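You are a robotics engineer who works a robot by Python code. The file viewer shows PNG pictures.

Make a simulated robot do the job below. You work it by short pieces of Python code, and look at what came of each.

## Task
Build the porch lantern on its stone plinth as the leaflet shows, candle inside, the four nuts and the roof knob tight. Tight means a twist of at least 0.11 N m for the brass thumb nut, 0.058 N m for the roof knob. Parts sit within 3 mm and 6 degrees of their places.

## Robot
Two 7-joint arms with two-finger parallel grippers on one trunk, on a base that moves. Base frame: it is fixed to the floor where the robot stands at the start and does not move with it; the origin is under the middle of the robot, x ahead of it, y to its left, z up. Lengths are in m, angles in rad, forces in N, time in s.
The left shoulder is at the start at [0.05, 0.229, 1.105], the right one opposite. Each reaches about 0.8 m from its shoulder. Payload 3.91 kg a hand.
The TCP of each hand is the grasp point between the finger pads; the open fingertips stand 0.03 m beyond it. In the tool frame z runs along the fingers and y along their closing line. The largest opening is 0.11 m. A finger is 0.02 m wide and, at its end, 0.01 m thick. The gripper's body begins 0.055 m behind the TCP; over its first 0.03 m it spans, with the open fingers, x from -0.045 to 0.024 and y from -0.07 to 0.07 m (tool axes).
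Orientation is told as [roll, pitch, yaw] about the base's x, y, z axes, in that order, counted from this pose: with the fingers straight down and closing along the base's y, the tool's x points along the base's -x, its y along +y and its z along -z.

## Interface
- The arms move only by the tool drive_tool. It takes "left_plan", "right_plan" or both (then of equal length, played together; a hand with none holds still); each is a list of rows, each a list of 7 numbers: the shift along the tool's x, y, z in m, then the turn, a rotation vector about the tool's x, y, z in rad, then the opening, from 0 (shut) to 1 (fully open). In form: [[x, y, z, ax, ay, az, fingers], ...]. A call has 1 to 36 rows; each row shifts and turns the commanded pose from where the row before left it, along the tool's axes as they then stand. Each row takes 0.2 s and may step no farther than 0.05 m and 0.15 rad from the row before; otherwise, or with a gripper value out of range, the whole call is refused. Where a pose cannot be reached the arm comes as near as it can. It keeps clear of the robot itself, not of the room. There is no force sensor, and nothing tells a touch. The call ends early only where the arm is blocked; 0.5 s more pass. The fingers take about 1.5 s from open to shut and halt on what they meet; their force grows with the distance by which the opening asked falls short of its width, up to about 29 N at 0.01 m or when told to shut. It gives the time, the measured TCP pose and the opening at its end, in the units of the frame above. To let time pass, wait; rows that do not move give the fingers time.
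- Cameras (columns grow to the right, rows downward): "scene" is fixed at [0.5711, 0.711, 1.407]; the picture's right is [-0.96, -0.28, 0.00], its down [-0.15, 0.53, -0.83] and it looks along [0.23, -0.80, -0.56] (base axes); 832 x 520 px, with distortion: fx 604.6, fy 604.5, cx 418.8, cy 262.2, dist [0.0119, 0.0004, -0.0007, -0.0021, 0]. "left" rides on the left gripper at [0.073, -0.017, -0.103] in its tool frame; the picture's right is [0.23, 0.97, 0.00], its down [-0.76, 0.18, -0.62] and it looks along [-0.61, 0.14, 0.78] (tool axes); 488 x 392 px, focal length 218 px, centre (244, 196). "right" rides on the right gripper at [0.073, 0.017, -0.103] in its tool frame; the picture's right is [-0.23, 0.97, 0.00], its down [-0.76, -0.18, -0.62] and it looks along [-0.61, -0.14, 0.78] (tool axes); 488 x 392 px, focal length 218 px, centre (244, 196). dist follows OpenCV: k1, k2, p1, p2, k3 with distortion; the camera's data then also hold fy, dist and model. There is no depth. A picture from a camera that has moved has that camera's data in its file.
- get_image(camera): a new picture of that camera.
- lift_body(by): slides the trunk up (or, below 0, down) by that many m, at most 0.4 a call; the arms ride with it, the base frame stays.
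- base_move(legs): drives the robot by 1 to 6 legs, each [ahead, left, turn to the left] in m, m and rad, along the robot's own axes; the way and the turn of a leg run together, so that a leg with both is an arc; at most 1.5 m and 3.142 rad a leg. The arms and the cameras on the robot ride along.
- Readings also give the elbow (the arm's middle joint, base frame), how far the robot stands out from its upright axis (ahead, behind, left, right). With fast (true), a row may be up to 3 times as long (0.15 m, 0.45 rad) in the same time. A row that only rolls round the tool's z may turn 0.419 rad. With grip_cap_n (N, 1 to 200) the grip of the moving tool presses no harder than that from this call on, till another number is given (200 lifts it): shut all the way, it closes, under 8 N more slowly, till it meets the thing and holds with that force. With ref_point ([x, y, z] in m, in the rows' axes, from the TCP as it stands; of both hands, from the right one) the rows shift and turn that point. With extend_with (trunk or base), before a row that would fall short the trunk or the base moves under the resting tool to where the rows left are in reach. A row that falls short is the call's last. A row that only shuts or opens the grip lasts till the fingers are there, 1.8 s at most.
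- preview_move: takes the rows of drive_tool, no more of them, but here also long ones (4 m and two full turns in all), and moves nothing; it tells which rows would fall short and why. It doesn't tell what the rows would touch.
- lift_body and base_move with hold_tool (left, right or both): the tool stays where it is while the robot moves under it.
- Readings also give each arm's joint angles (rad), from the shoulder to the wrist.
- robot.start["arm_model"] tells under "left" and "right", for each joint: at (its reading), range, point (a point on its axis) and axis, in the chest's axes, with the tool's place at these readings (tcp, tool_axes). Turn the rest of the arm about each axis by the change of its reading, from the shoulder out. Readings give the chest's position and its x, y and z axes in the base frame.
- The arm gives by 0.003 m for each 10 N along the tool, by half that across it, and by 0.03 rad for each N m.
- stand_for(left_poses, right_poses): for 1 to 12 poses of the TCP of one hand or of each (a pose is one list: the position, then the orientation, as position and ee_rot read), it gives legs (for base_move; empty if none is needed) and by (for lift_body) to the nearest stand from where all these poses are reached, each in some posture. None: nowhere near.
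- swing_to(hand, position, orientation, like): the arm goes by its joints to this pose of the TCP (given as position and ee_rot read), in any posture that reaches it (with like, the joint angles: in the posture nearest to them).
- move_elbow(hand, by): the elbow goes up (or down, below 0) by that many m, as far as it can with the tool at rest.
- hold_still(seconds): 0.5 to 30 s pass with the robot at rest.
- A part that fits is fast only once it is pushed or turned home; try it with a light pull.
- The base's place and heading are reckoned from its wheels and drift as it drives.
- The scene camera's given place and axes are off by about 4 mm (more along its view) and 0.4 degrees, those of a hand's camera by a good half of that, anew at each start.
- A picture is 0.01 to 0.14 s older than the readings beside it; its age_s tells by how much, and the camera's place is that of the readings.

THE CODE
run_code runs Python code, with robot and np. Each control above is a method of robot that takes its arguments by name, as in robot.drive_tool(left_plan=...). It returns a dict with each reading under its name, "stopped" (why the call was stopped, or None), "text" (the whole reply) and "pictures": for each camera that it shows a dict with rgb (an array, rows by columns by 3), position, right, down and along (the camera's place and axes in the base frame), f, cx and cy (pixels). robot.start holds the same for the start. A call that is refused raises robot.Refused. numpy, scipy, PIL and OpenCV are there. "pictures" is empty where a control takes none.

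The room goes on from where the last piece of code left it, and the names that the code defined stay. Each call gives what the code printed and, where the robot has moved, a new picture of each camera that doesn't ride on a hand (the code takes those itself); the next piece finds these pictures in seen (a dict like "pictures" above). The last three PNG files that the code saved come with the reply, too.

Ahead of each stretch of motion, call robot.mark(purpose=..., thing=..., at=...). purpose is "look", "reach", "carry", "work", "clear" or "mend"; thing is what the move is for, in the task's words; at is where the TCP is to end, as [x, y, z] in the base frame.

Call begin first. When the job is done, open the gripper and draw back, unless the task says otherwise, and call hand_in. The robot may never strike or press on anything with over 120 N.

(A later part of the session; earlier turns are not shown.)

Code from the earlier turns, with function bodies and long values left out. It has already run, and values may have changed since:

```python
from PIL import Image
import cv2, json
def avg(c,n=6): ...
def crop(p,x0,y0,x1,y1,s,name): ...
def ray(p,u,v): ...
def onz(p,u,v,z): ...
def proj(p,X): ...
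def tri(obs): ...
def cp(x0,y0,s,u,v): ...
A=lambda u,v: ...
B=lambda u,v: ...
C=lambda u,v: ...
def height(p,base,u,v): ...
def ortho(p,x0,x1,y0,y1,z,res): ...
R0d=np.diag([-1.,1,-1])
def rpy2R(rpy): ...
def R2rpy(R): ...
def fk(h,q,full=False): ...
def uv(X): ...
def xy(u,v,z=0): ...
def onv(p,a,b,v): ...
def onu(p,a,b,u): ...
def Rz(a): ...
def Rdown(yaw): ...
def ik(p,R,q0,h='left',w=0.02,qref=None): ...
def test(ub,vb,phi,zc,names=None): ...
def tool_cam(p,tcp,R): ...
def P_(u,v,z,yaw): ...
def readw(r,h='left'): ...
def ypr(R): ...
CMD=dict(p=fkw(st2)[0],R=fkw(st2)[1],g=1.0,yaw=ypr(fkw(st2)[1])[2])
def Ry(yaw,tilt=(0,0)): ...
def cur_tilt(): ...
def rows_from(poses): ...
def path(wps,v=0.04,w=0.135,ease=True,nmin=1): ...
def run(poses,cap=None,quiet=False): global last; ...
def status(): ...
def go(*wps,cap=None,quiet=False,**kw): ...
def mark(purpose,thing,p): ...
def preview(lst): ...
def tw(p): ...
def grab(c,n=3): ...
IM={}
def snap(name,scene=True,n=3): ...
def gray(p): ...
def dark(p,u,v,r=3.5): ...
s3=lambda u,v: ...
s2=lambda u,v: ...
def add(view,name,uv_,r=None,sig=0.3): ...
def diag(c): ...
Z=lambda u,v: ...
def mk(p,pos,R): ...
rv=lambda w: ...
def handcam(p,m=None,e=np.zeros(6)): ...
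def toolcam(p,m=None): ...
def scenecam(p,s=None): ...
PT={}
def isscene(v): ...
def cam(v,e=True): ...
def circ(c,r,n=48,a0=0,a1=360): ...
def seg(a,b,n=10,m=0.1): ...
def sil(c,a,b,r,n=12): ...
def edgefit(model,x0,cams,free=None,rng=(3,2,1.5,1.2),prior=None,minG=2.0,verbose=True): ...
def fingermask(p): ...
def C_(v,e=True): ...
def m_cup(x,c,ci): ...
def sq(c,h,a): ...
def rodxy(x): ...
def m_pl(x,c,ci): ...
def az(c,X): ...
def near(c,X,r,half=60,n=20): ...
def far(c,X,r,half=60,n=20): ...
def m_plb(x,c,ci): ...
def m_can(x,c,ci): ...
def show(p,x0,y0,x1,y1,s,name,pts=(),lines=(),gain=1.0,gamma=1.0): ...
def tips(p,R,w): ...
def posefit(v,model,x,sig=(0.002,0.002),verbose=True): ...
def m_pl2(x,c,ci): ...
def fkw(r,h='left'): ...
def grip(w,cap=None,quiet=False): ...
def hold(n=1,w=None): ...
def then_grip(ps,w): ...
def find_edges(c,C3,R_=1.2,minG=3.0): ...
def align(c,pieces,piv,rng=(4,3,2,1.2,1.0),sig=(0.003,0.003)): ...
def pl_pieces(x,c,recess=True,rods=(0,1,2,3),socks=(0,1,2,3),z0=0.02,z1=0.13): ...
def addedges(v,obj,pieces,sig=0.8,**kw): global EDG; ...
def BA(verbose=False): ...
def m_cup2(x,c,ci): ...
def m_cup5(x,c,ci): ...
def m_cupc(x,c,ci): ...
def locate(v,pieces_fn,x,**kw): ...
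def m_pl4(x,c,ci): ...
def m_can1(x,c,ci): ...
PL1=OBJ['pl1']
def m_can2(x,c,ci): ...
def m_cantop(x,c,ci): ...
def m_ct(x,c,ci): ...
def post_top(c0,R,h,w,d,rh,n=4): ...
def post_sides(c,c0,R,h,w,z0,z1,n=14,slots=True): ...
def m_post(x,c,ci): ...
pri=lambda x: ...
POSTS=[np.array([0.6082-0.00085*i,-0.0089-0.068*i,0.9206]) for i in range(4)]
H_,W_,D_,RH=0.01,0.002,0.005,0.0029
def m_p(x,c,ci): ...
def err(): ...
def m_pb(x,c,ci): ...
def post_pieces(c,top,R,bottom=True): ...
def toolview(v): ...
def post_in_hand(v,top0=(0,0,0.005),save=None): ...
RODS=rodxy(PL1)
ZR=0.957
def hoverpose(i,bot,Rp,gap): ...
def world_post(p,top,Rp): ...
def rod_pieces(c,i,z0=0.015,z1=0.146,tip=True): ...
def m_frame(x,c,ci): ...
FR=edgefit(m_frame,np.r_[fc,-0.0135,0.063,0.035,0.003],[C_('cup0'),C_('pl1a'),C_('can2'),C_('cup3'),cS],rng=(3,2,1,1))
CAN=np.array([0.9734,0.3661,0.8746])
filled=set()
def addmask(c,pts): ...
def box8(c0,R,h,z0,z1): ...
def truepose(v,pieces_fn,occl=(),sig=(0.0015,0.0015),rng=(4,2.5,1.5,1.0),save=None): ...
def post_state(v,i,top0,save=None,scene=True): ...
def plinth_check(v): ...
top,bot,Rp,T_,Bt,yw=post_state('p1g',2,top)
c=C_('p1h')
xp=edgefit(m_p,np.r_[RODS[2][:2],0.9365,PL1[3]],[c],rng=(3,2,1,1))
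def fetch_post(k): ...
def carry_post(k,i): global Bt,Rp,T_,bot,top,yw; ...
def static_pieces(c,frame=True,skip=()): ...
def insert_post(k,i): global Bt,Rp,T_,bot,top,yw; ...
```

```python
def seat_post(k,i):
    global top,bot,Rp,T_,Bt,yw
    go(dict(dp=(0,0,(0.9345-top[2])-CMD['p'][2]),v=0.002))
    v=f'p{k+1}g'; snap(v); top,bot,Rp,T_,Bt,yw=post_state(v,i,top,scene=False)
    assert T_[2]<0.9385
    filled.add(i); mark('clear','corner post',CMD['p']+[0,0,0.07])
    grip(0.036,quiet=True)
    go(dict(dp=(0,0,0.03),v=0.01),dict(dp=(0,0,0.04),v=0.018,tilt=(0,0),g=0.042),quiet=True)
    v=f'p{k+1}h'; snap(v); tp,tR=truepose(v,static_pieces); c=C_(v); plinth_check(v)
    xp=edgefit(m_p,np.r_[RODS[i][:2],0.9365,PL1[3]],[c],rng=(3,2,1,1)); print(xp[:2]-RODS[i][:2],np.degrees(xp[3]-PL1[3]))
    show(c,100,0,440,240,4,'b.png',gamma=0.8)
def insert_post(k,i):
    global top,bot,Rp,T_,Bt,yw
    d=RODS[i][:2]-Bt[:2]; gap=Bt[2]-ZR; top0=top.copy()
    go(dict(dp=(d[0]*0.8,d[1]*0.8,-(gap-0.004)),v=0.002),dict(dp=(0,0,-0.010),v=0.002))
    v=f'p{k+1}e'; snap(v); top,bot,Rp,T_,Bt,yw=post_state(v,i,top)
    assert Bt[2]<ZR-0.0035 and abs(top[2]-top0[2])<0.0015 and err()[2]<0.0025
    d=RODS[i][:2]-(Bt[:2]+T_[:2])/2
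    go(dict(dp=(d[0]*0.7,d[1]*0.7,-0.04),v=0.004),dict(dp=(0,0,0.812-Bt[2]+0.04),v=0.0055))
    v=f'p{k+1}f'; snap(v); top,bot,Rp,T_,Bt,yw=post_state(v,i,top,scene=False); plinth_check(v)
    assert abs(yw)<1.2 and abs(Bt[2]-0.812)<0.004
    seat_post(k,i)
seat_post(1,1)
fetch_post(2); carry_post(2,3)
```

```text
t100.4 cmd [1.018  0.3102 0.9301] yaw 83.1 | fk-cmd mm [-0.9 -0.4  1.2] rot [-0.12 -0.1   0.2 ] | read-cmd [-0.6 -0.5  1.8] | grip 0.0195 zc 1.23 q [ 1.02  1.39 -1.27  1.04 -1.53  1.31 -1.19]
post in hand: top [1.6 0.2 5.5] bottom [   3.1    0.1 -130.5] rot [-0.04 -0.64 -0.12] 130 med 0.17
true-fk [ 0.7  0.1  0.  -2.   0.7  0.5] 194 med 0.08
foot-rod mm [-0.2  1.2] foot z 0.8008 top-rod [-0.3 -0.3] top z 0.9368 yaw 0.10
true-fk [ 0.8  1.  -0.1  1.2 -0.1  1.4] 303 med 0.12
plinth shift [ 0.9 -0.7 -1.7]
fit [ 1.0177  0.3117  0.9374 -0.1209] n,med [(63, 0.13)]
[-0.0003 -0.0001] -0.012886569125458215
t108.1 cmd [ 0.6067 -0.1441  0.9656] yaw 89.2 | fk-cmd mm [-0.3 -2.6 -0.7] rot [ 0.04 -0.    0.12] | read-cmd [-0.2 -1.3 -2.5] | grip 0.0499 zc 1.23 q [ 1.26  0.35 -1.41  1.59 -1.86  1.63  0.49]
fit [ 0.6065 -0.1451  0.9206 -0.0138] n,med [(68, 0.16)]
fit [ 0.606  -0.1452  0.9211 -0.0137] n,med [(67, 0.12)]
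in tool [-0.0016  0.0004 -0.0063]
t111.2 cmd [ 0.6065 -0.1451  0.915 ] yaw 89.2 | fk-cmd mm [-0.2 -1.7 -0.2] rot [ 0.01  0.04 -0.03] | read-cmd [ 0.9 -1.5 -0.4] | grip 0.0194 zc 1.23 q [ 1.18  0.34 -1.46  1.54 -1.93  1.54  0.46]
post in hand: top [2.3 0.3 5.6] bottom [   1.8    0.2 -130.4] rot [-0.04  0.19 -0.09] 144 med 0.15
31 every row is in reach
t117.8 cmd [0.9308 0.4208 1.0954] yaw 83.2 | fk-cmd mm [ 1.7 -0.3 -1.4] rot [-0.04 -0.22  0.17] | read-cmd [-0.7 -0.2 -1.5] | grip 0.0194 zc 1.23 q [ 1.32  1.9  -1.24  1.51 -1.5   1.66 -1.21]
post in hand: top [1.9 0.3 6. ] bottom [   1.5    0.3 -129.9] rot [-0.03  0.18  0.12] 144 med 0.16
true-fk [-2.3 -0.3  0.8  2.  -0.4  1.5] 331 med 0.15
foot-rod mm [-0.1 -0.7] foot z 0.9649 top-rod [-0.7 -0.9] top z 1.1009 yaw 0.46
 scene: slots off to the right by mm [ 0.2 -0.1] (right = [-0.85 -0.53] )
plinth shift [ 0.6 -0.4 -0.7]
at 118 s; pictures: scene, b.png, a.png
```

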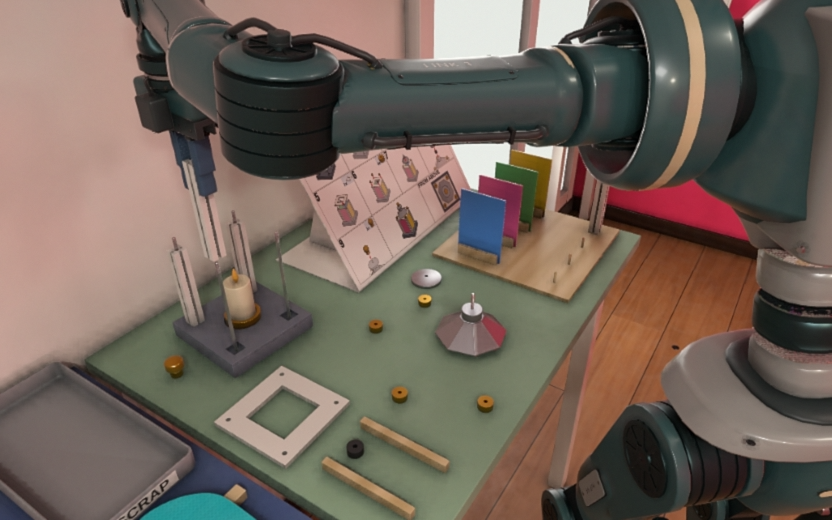

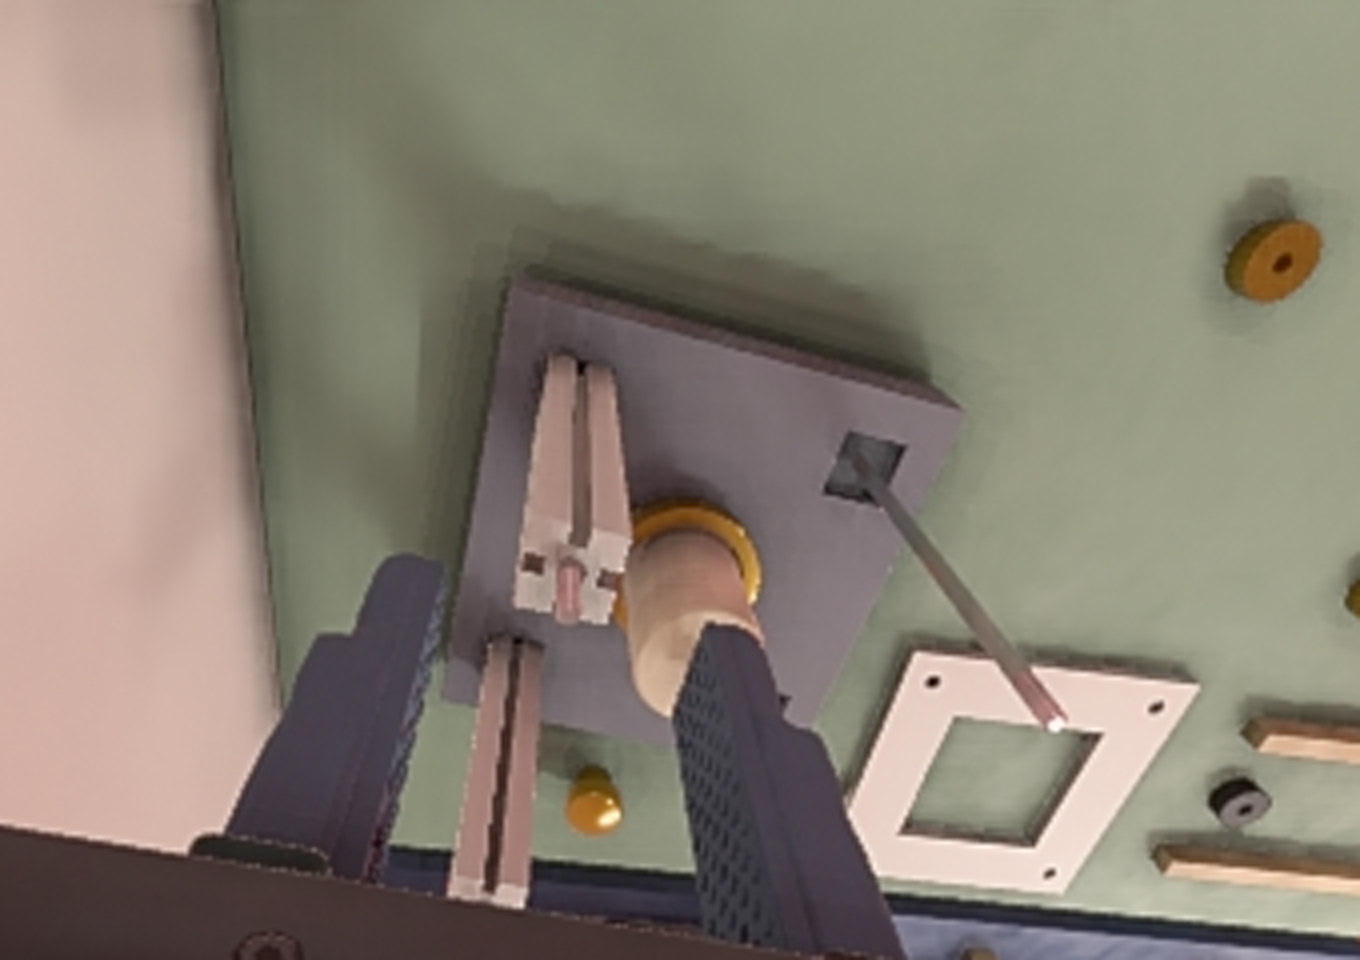

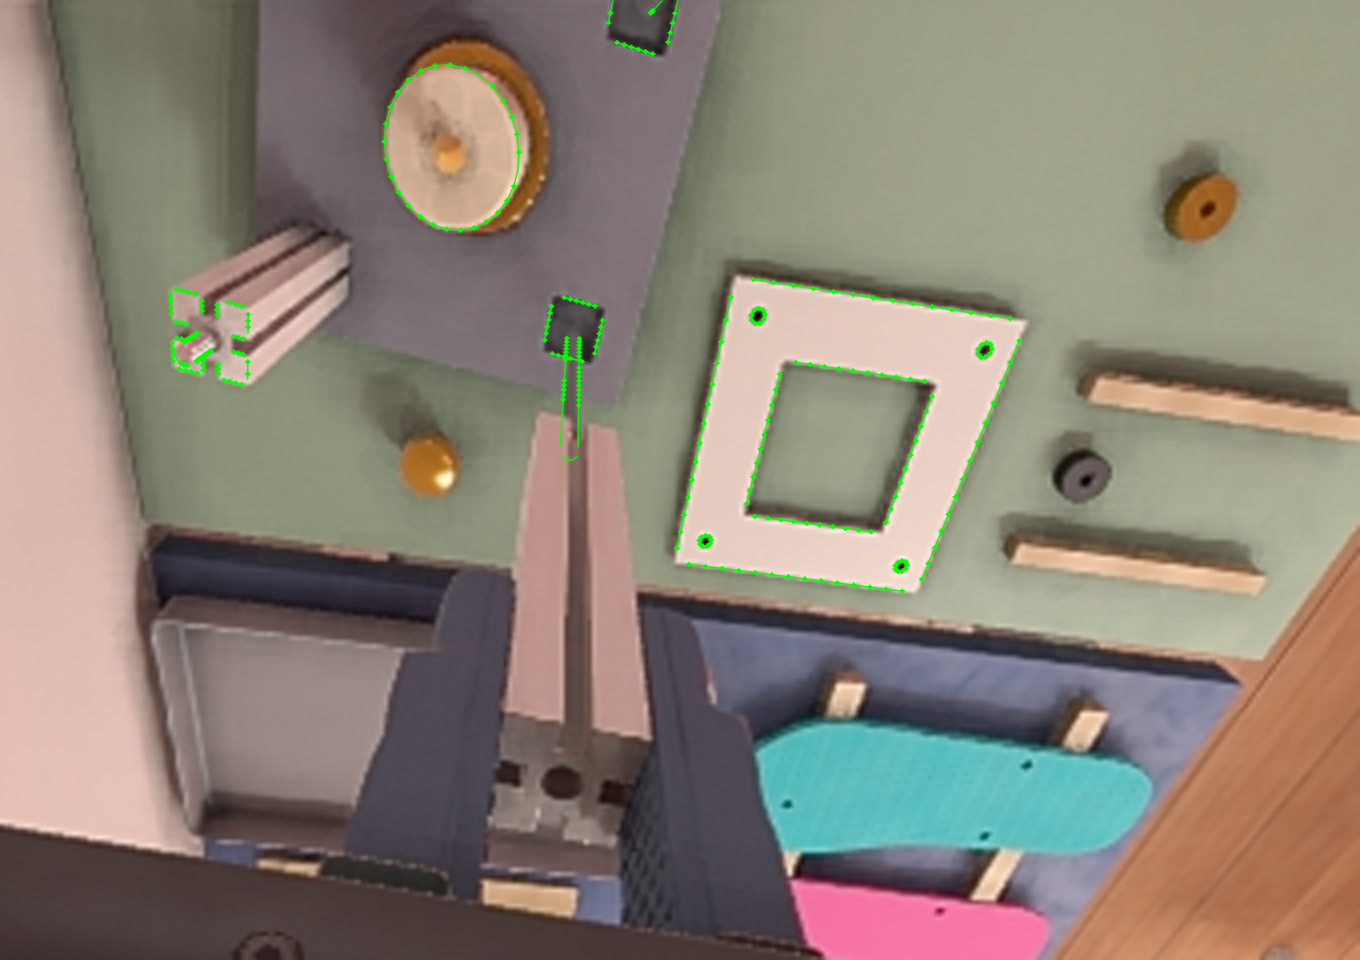

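```python
insert_post(2,3)
fetch_post(3); carry_post(3,0)
```

```text
t119.7 cmd [0.9309 0.4214 1.0815] yaw 83.2 | fk-cmd mm [-1.  -0.4 -1.9] rot [ 0.12 -0.27  0.34] | read-cmd [ 0.2 -0.6 -1.5] | grip 0.0194 zc 1.23 q [ 1.35  1.91 -1.31  1.52 -1.51  1.63 -1.2 ]
post in hand: top [1.7 0.2 6.3] bottom [   1.4    0.2 -129.7] rot [-0.    0.12  0.03] 141 med 0.16
true-fk [ 0.3 -0.6  0.4  0.9 -0.  -1.1] 325 med 0.15
foot-rod mm [-0.  -0.5] foot z 0.9504 top-rod [-0.6 -1. ] top z 1.0864 yaw 0.39
 scene: slots off to the right by mm [ 0.2 -0.1] (right = [-0.85 -0.53] )
t125.7 cmd [0.9311 0.4219 0.9431] yaw 83.2 | fk-cmd mm [-1.6 -0.1 -1.3] rot [ 0.02 -0.19  0.28] | read-cmd [-1.4 -1.6 -2.8] | grip 0.0194 zc 1.23 q [ 1.23  1.84 -1.66  1.47 -1.44  1.17 -1.22]
post in hand: top [2.1 0.4 5.8] bottom [   1.5    0.2 -130.2] rot [-0.06  0.24  0.13] 135 med 0.18
true-fk [ 0.7 -0.1  0.5  0.4 -0.6 -0.1] 228 med 0.14
foot-rod mm [-0.2  0.8] foot z 0.8120 top-rod [-0.8  0.8] top z 0.9480 yaw 0.49
plinth shift [-0.1 -0.2 -0.6]
t127.8 cmd [0.9311 0.4219 0.9287] yaw 83.2 | fk-cmd mm [-1.5  0.3  0.7] rot [ 0.03 -0.2   0.26] | read-cmd [-0.2 -0.2  0.8] | grip 0.0194 zc 1.23 q [ 1.22  1.82 -1.69  1.46 -1.43  1.13 -1.22]
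post in hand: top [1.7 0.2 6.3] bottom [   1.8    0.2 -129.7] rot [-0.   -0.02  0.16] 131 med 0.20
true-fk [ 0.6 -0.5  0.8  0.  -0.5  1.7] 238 med 0.13
foot-rod mm [-0.2  1. ] foot z 0.8005 top-rod [-0.6  0.4] top z 0.9365 yaw 0.60
true-fk [ 0.3 -0.5  0.1 -0.3  1.   2.4] 360 med 0.16
plinth shift [-2.2  0.7 15.1]
fit [ 0.9307  0.4235  0.9365 -0.1124] n,med [(65, 0.13)]
[-0.0001  0.0004] 0.4773029890988373
t135.8 cmd [ 0.6058 -0.2121  0.9656] yaw 89.2 | fk-cmd mm [ 1.  -0.3  0.3] rot [ 0.15  0.   -0.04] | read-cmd [-0.2 -0.3 -1.4] | grip 0.0504 zc 1.23 q [ 1.38  0.15 -1.51  1.25 -1.76  1.54  0.37]
fit [ 0.6071 -0.2122  0.9206  0.0045] n,med [(64, 0.13)]
fit [ 0.606  -0.212   0.9207 -0.0078] n,med [(64, 0.14)]
in tool [-0.0013  0.001  -0.005 ]
t138.9 cmd [ 0.6071 -0.2122  0.915 ] yaw 89.2 | fk-cmd mm [ 0.1 -1.1  0.8] rot [-0.   -0.01  0.2 ] | read-cmd [-0.4 -1.4 -0.1] | grip 0.0194 zc 1.23 q [ 1.3   0.13 -1.55  1.19 -1.82  1.45  0.35]
post in hand: top [1.6 0.4 4.5] bottom [   1.1    0.3 -131.5] rot [-0.01  0.24 -0.05] 150 med 0.19
30 every row is in reach
t145.1 cmd [0.9189 0.3222 1.0965] yaw 83.1 | fk-cmd mm [ 0.7  0.5 -1.4] rot [ 0.08  0.08 -0.19] | read-cmd [ 0.8 -0.2 -0.3] | grip 0.0194 zc 1.23 q [ 1.44  1.75 -1.29  1.65 -1.54  1.72 -0.93]
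post in hand: top [1.5 0.3 4.8] bottom [   0.9    0.4 -131.2] rot [ 0.04  0.24 -0.21] 149 med 0.15
true-fk [-0.5  0.1  1.3 -1.5  0.1  0.4] 371 med 0.13
foot-rod mm [-0.1  0.4] foot z 0.9651 top-rod [0.2 0.4] top z 1.1011 yaw -0.32
 scene: slots off to the right by mm [0.6 0.5] (right = [-0.85 -0.53] )
plinth shift [ 1.  -0.6 -4.3]
at 145 s; pictures: scene, b.png, a.png
```

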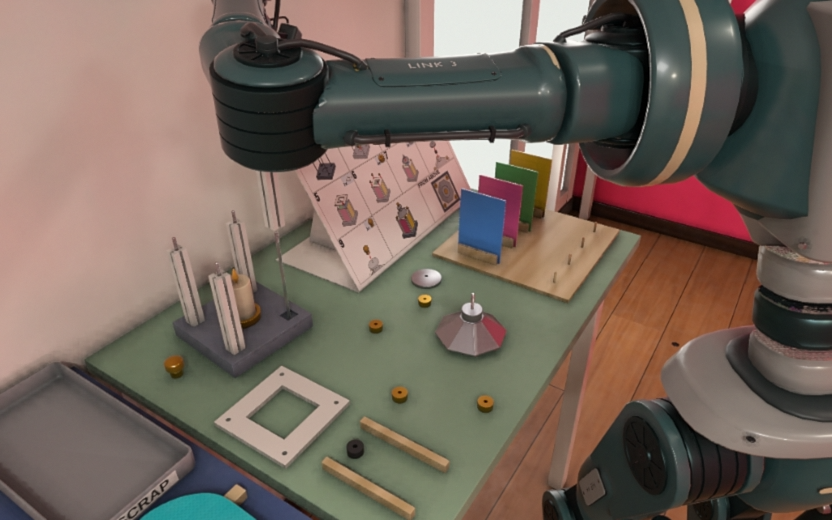

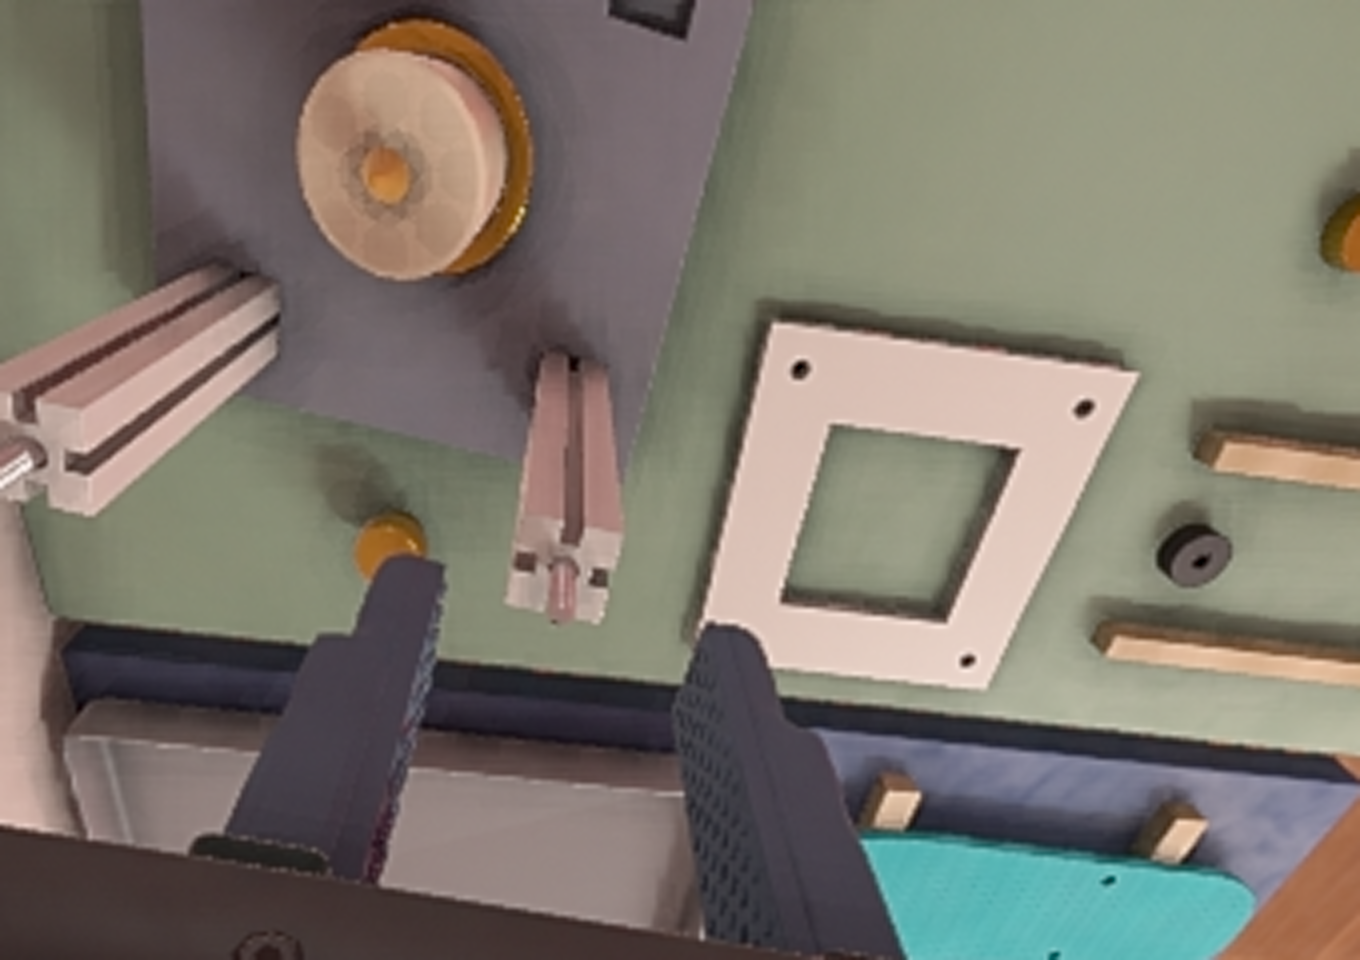

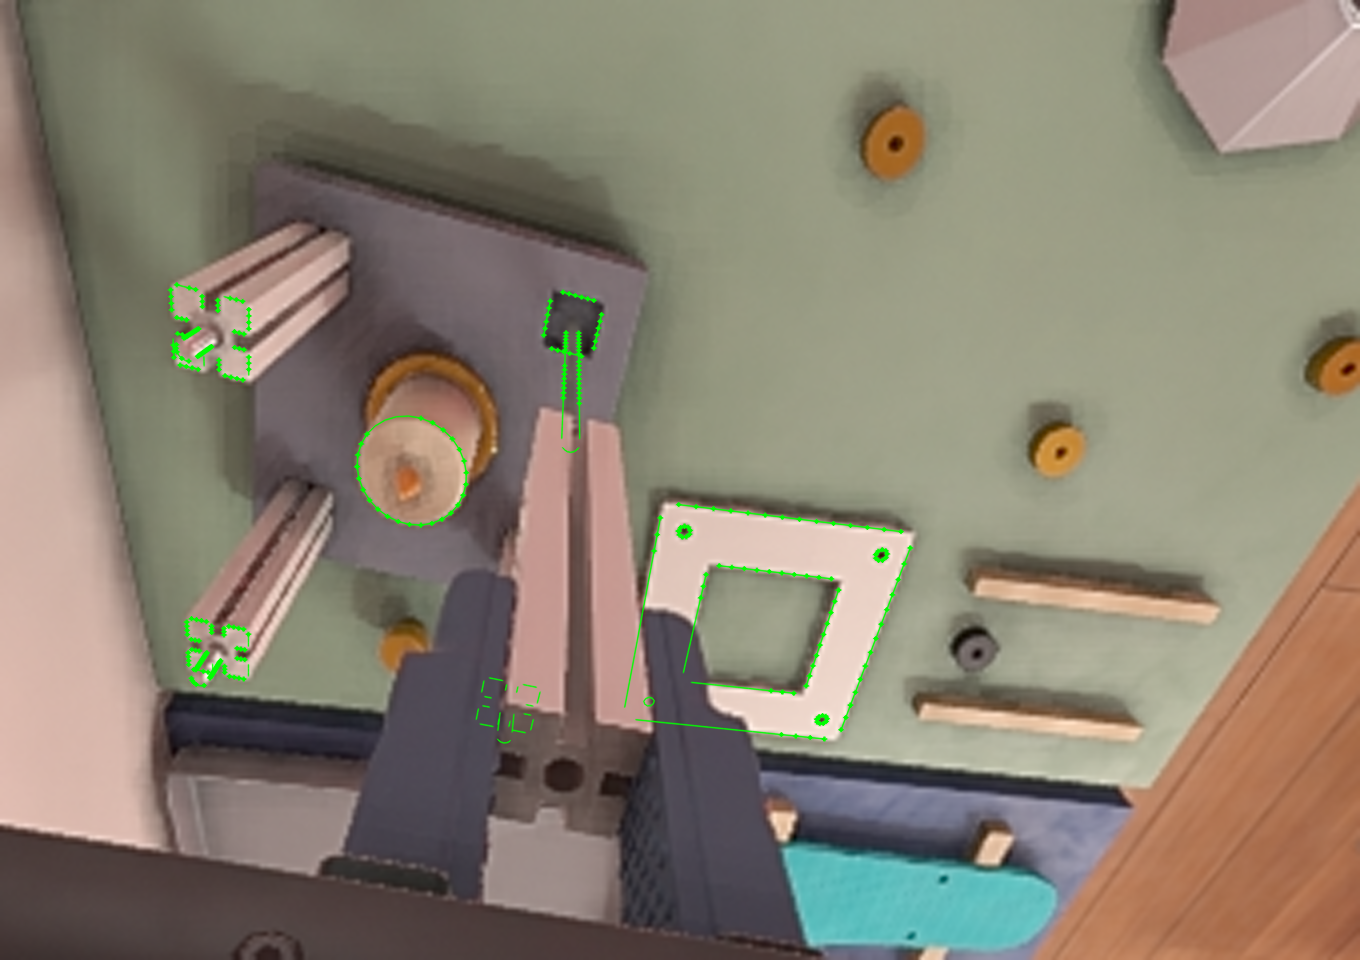

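```python
insert_post(3,0)
cS=C_('S0')
for k in ['blue_b','blue_f','pink_b','green_b','green_f','yel_b','yel_f']: print(k,PT[k])
show(C_('p1a'),0,40,170,125,9,'a.png')
show(C_('p4a'),0,0,488,260,3,'c.png')
```

```text
t147.1 cmd [0.919  0.3218 1.0823] yaw 83.1 | fk-cmd mm [ 0.3 -0.4 -1.8] rot [-0.05 -0.03 -0.28] | read-cmd [-0.8  1.1 -1.6] | grip 0.0194 zc 1.23 q [ 1.41  1.76 -1.32  1.66 -1.54  1.66 -0.93]
post in hand: top [1.4 0.4 4.9] bottom [   0.9    0.4 -131.1] rot [ 0.02  0.23 -0.13] 146 med 0.15
true-fk [-0.6  0.8  0.6  0.6  2.1  2.4] 368 med 0.13
foot-rod mm [-0.5 -0.2] foot z 0.9500 top-rod [-0.2 -0.2] top z 1.0860 yaw -0.22
 scene: slots off to the right by mm [0.5 0.3] (right = [-0.85 -0.53] )
t153.2 cmd [0.9192 0.3219 0.9443] yaw 83.1 | fk-cmd mm [ 0.8  1.4 -1. ] rot [ 0.    0.08 -0.05] | read-cmd [-0.1  0.5 -1.6] | grip 0.0194 zc 1.23 q [ 1.26  1.7  -1.61  1.62 -1.55  1.22 -0.92]
post in hand: top [1.7 0.4 4.4] bottom [   1.     0.3 -131.6] rot [-0.06  0.32  0.02] 141 med 0.16
true-fk [-0.9 -0.7  0.1  0.6  0.1 -0. ] 146 med 0.12
foot-rod mm [0.  0.4] foot z 0.8119 top-rod [0.2 0.5] top z 0.9479 yaw 0.03
plinth shift [ 0.9 -0.6 -1.5]
t155.2 cmd [0.9192 0.3219 0.9301] yaw 83.1 | fk-cmd mm [-0.6  0.7  0.9] rot [-0.13 -0.12 -0.11] | read-cmd [-2.   0.1  0.9] | grip 0.0194 zc 1.23 q [ 1.24  1.69 -1.63  1.61 -1.54  1.18 -0.92]
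post in hand: top [1.7 0.5 4.4] bottom [   2.2    0.4 -131.6] rot [-0.04 -0.21  0.12] 139 med 0.23
true-fk [-0.3  0.   0.1  1.1  0.6  1.5] 162 med 0.13
foot-rod mm [-0.3  1.5] foot z 0.7995 top-rod [-0.7  0.7] top z 0.9355 yaw 0.15
true-fk [-0.4 -0.4 -0.1 -2.   2.4 -0.3] 283 med 0.17
plinth shift [ 0.8 -0.5 -2.5]
fit [ 0.9184  0.3238  0.9369 -0.1306] n,med [(63, 0.14)]
[-0.0003 -0.    ] -0.567315322929043
blue_b [ 0.8011 -0.0144  0.9122]
blue_f [ 0.7149 -0.0129  0.9147]
pink_b [ 0.8007 -0.0826  0.9117]
green_b [ 0.8002 -0.1513  0.9115]
green_f [ 0.713  -0.1497  0.9132]
yel_b [ 0.799  -0.2177  0.9142]
yel_f [ 0.7128 -0.2174  0.9126]
at 158 s; pictures: scene, b.png, a.png, c.png
```

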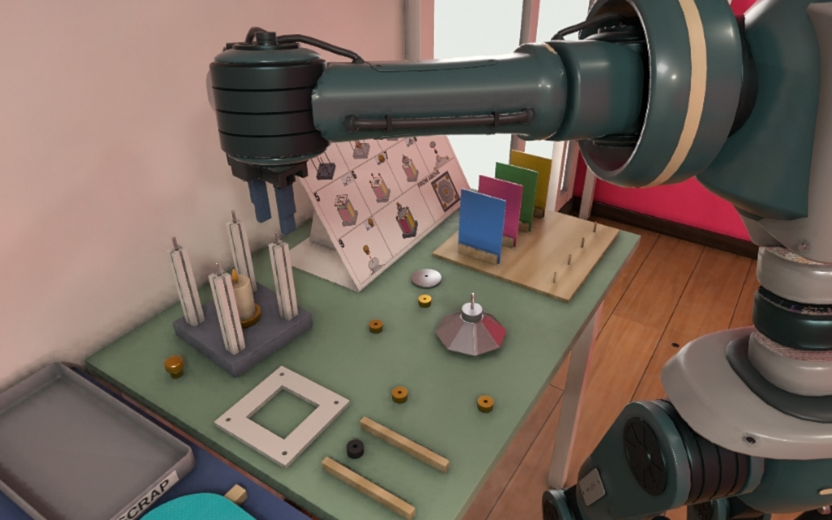

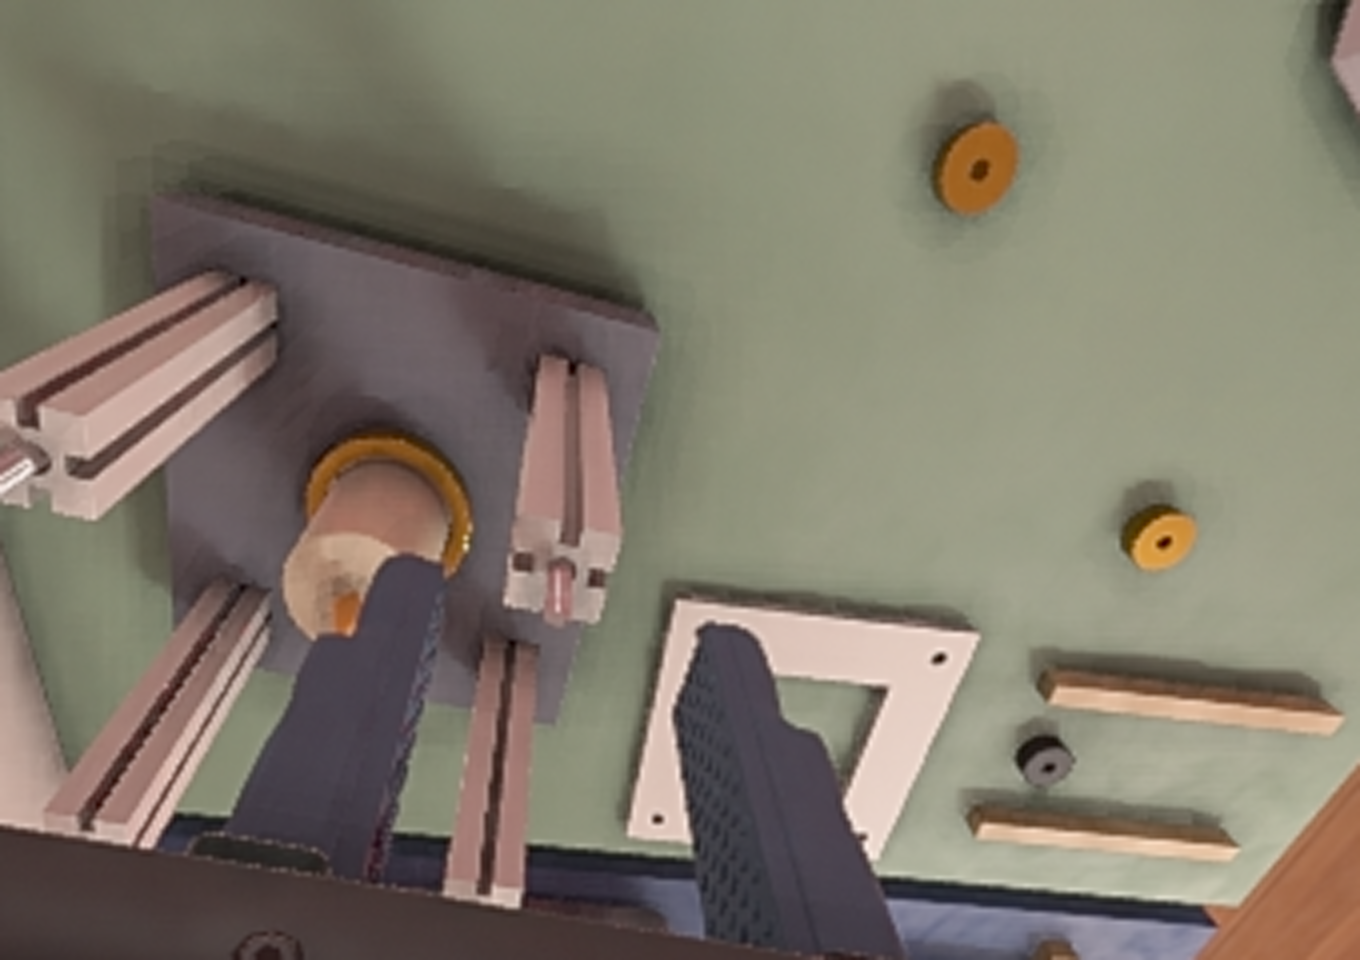

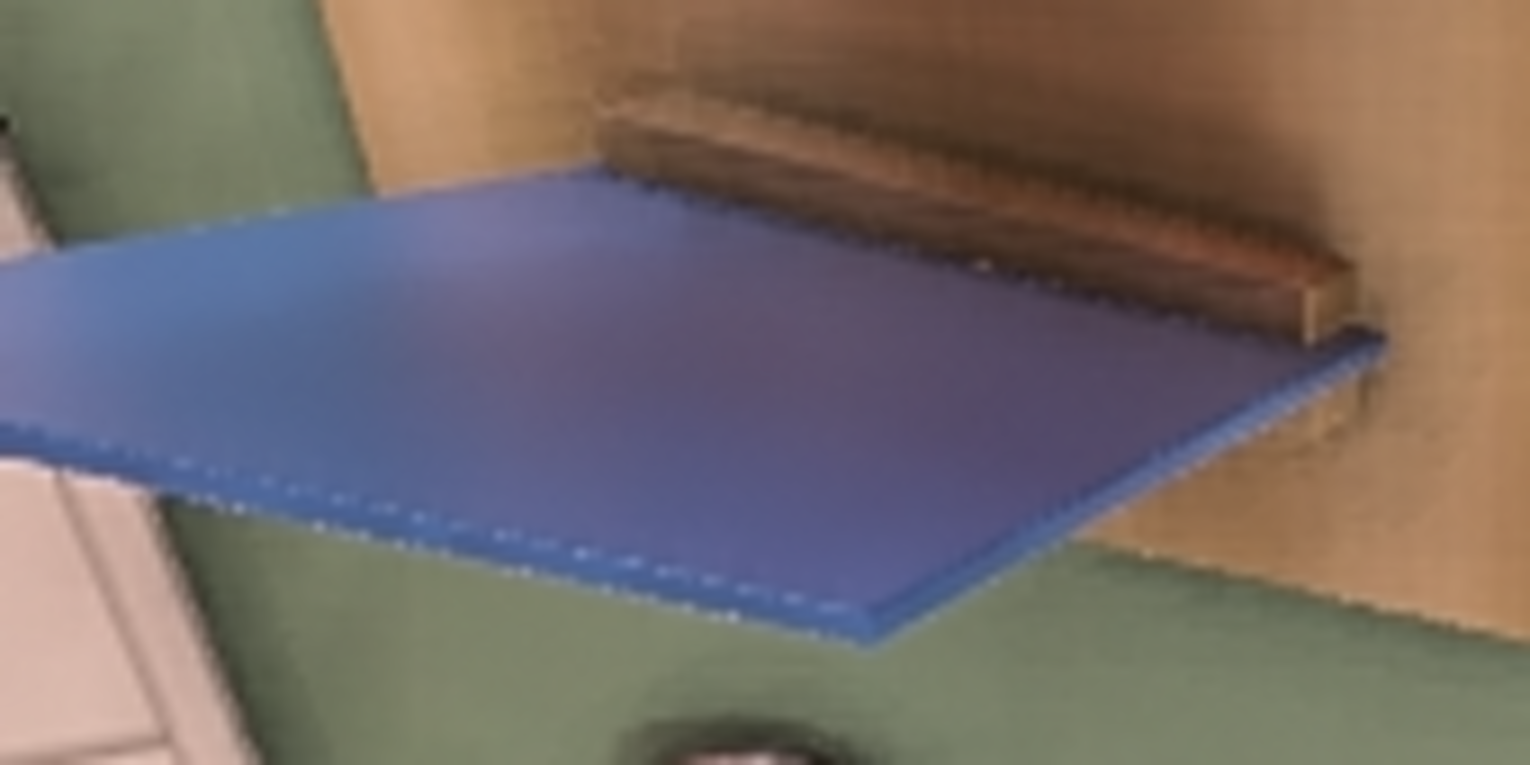

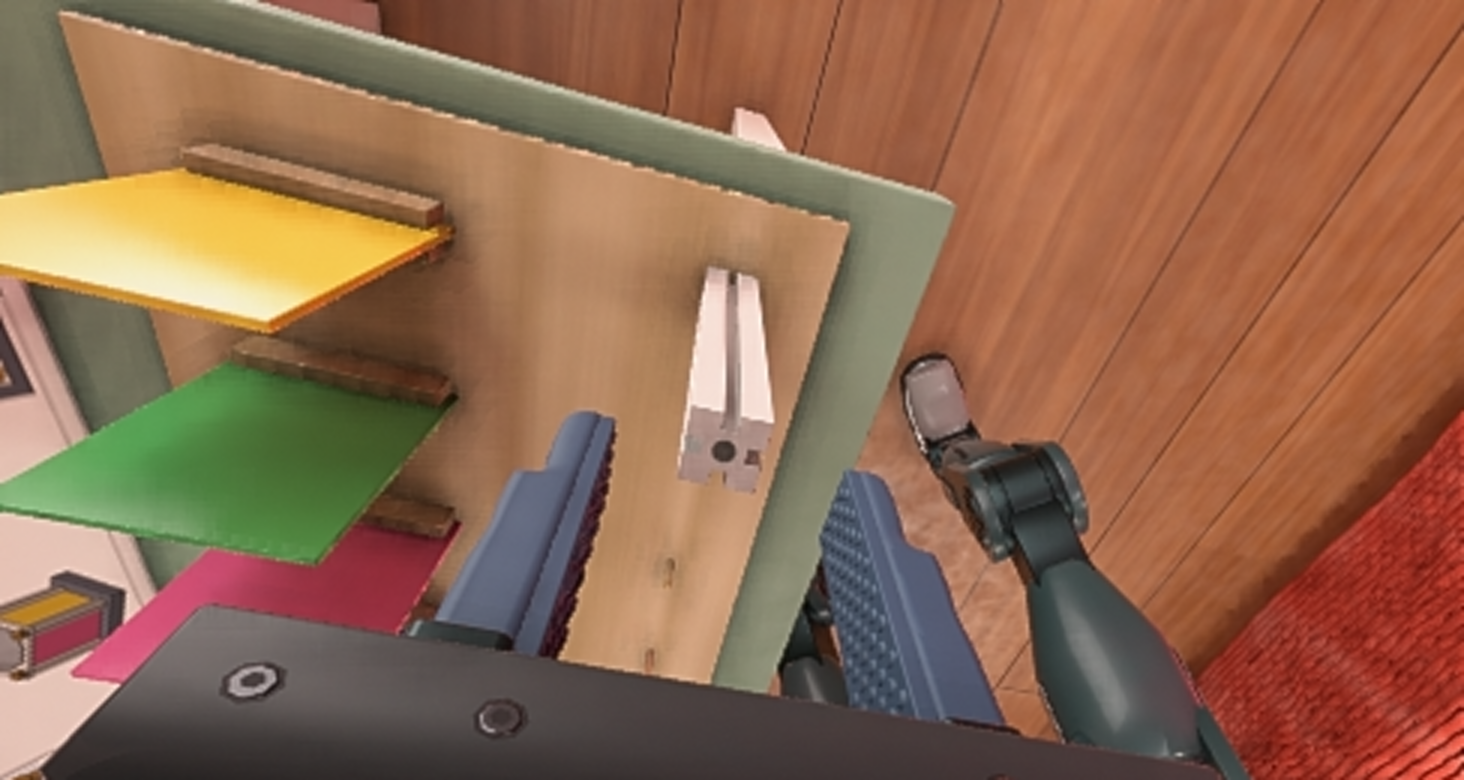

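```python
cS=C_('S0')
o=PT['leaf']; tl=onv_=None
def plane_hit(c,q,p0,n): o_,d=ray(c,*q); return o_+d*((p0-o_)@n)/(d@n)
ev=Rz(-0.0125)@np.array([0,-1.,0]); TL=plane_hit(cS,(274.3,128.8),o,ev); eu=(TL-o)/np.linalg.norm(TL-o); Hh=np.linalg.norm(TL-o); print(TL,Hh)
def rect(c,a0,a1,b0,b1,res):
    A_,B_=np.meshgrid(np.arange(a0,a1,res),np.arange(b1,b0,-res))
    q=proj(c,o+A_.reshape(-1,1)*ev+B_.reshape(-1,1)*eu).reshape(*A_.shape,2).astype(np.float32)
    return np.clip(cv2.remap(c['rgb'].astype(np.float32),q[...,0],q[...,1],cv2.INTER_LANCZOS4),0,255).astype(np.uint8)
Image.fromarray(rect(C_('rack0'),0,0.42,0,Hh,0.00028)).save('a.png')
Image.fromarray(rect(C_('mid1'),0,0.42,0,Hh,0.00028)).save('b.png')
```

```text
[1.0342 0.1877 1.042 ] 0.2997702737628514
at 158 s; pictures: a.png, b.png
```

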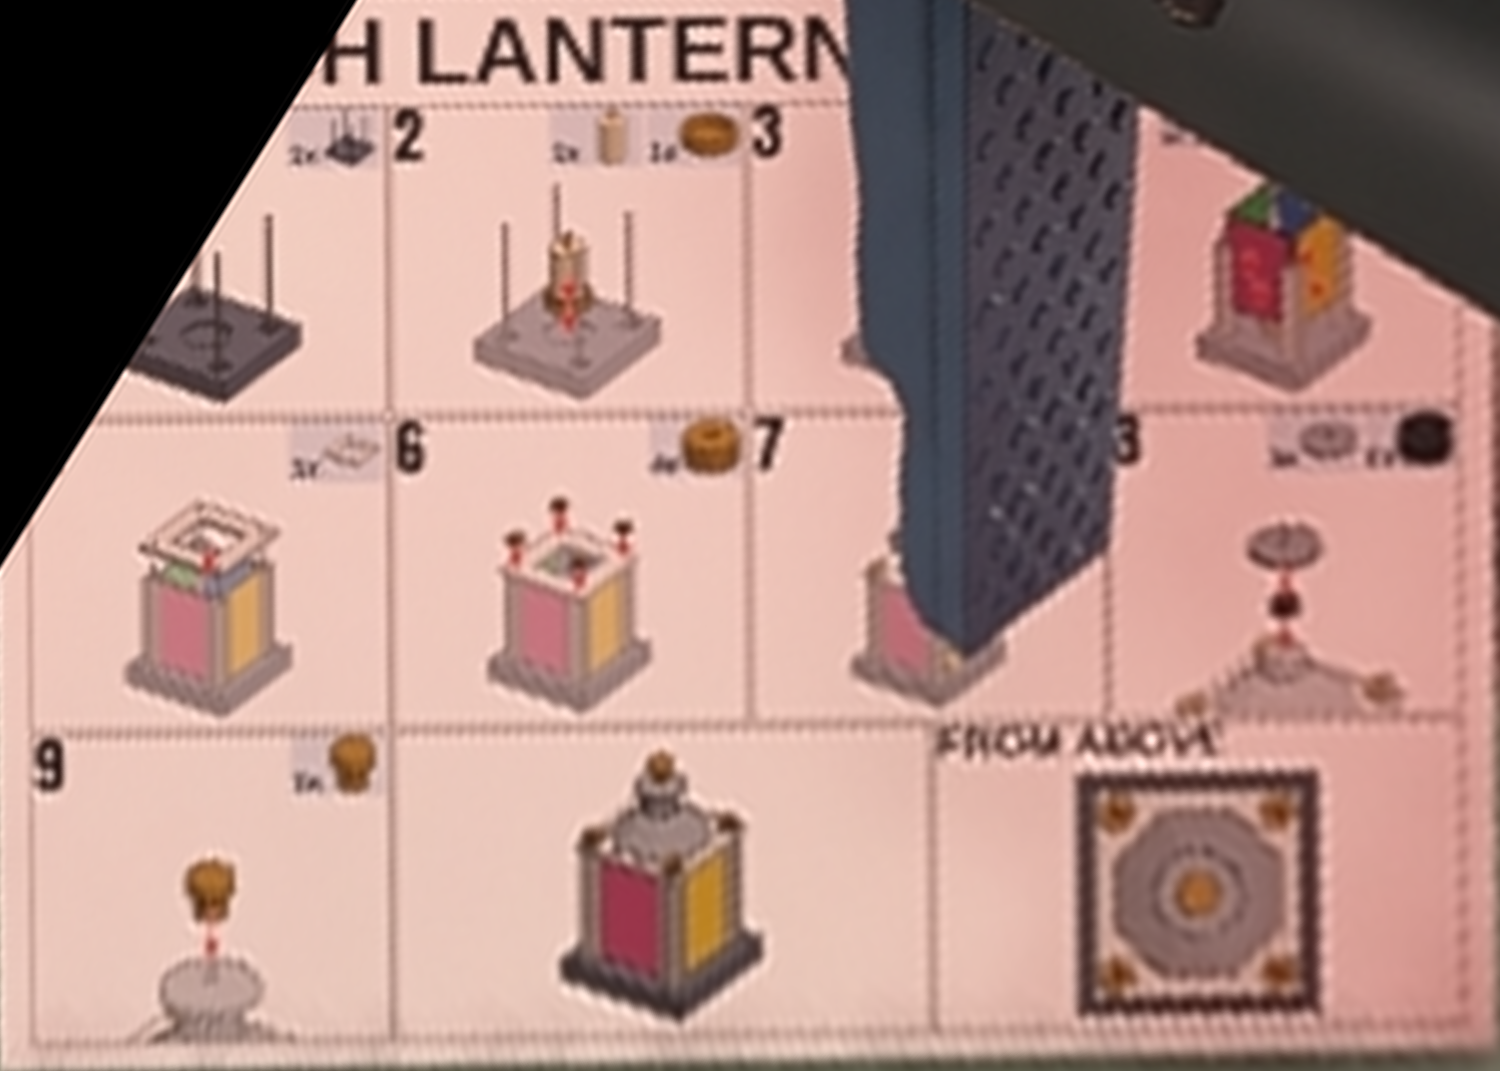

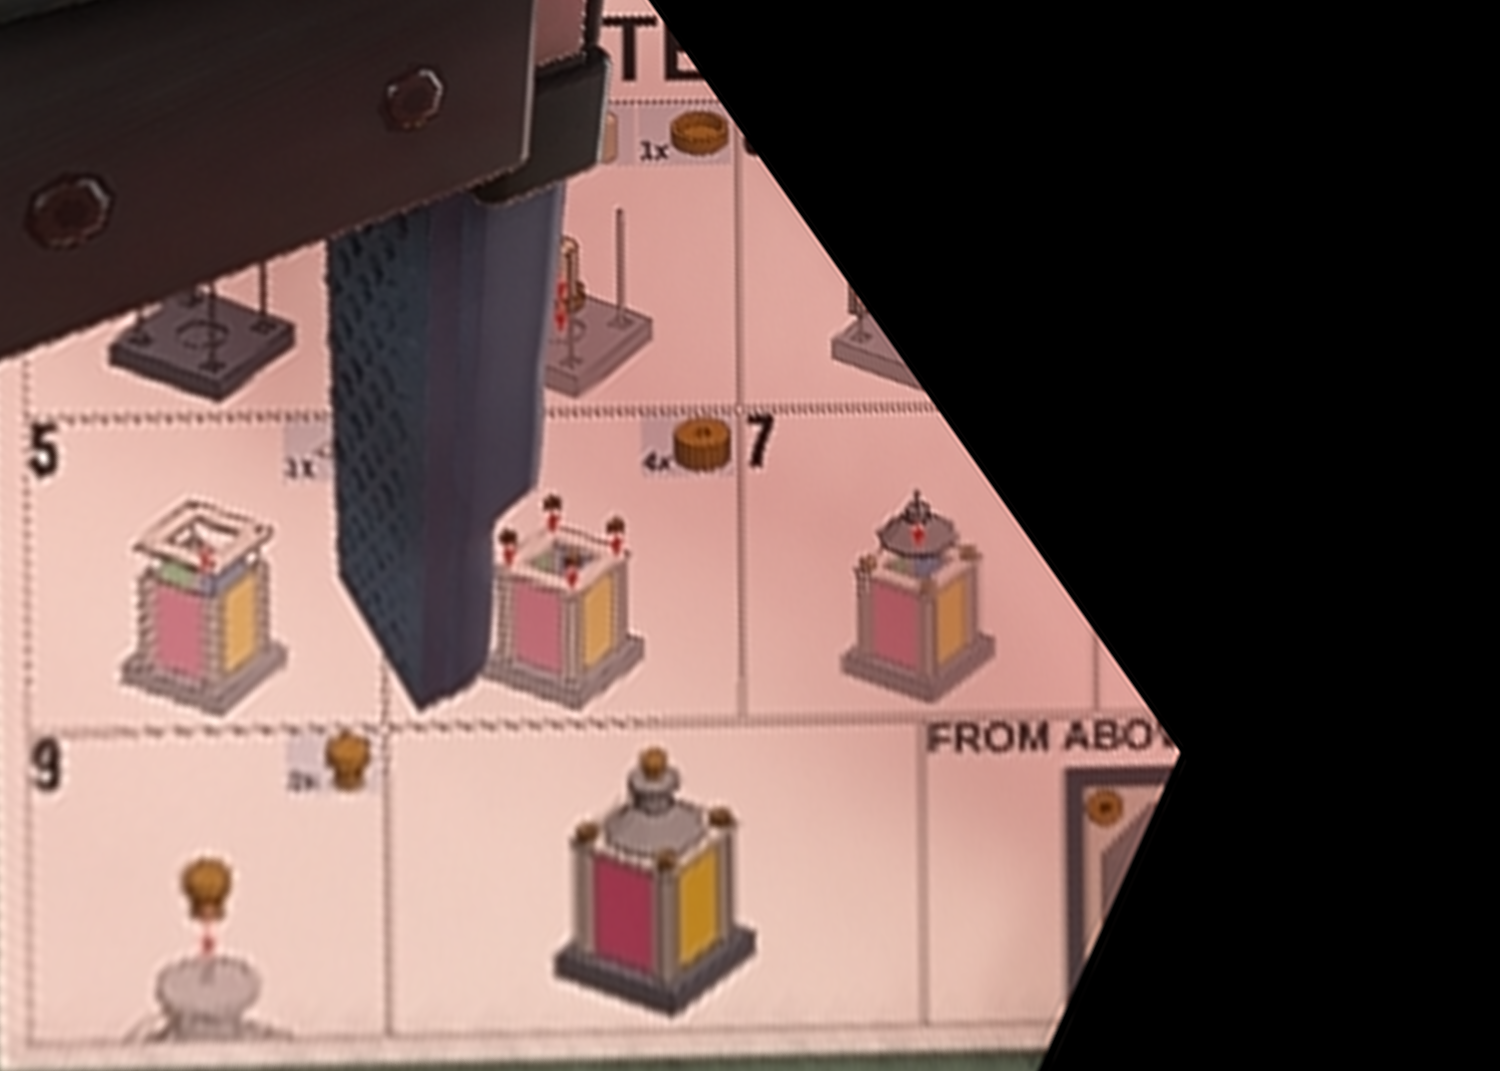

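```python
def pane_pieces(c,top,R,hw,h,t,zb=None,bottom=True,n=20):
    """x along the width, y the normal; top = centre of the top edge"""
    cl=R.T@(c['position']-top); sy=np.sign(cl[1]); zb=h if zb is None else zb; L=[]
    for s in(1,-1): L.append(seg([-hw,s*t/2,0],[hw,s*t/2,0],n,.04))
    for sx in(1,-1):
        L.append(seg([sx*hw,sy*t/2,0],[sx*hw,sy*t/2,-zb],n,.04))
        if sx*cl[0]>hw: L.append(seg([sx*hw,-sy*t/2,0],[sx*hw,-sy*t/2,-zb],n,.04))
        L.append(seg([sx*hw,-t/2,0],[sx*hw,t/2,0],3,.35))
    if bottom:
        L.append(seg([-hw,sy*t/2,-h],[hw,sy*t/2,-h],n,.04))
        sx=np.sign(cl[0]); L.append(seg([sx*hw,-t/2,-h],[sx*hw,t/2,-h],3,.35))
    return [k@R.T+top for k in L]
def m_pane(x,c,ci): return pane_pieces(c,x[:3],Rz(x[3])@rv([x[4],0,0]),x[5],0.129,x[6],zb=0.11,bottom=False)
PANES={}
for i,(n,vs) in enumerate([('blue',['p1a','rack0','S0','p2a']),('pink',['p2a','rack0','p3a']),('green',['p3a','p4a','rack0']),('yellow',['p4a','rack0'])]):
    x=np.array([0.758-0.0008*i,-0.0135-0.068*i,0.9128,-0.0125,0,0.044,0.003])
    PANES[n]=edgefit(m_pane,x,[C_(v) for v in vs],rng=(3,2,1.5,1),prior=lambda x:[(x[5]-.044)/.001,(x[6]-.003)/.0005,x[4]/.03,(x[2]-.9128)/.002])
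c=C_('p1a'); show(c,0,40,170,125,9,'a.png',lines=m_pane(PANES['blue'],c,0))
c=C_('p4a'); show(c,0,40,170,200,8,'b.png',lines=m_pane(PANES['yellow'],c,0)+m_pane(PANES['green'],c,0))
```

```text
fit [ 0.7587 -0.0127  0.9129 -0.02   -0.0004  0.0445  0.    ] n,med [(56, 0.44), (99, 0.19), (102, 0.1), (62, 0.15)]
fit [ 0.7559 -0.0838  0.9177 -0.0342  0.0242  0.0438  0.    ] n,med [(74, 0.2), (98, 0.25), (91, 0.23)]
fit [ 0.7565 -0.1505  0.9157 -0.0048  0.0188  0.0439  0.0021] n,med [(64, 0.16), (70, 0.16), (89, 0.27)]
fit [ 0.7568 -0.219   0.9156 -0.0099  0.023   0.0437 -0.    ] n,med [(76, 0.05), (94, 0.12)]
at 158 s; pictures: a.png, b.png
```

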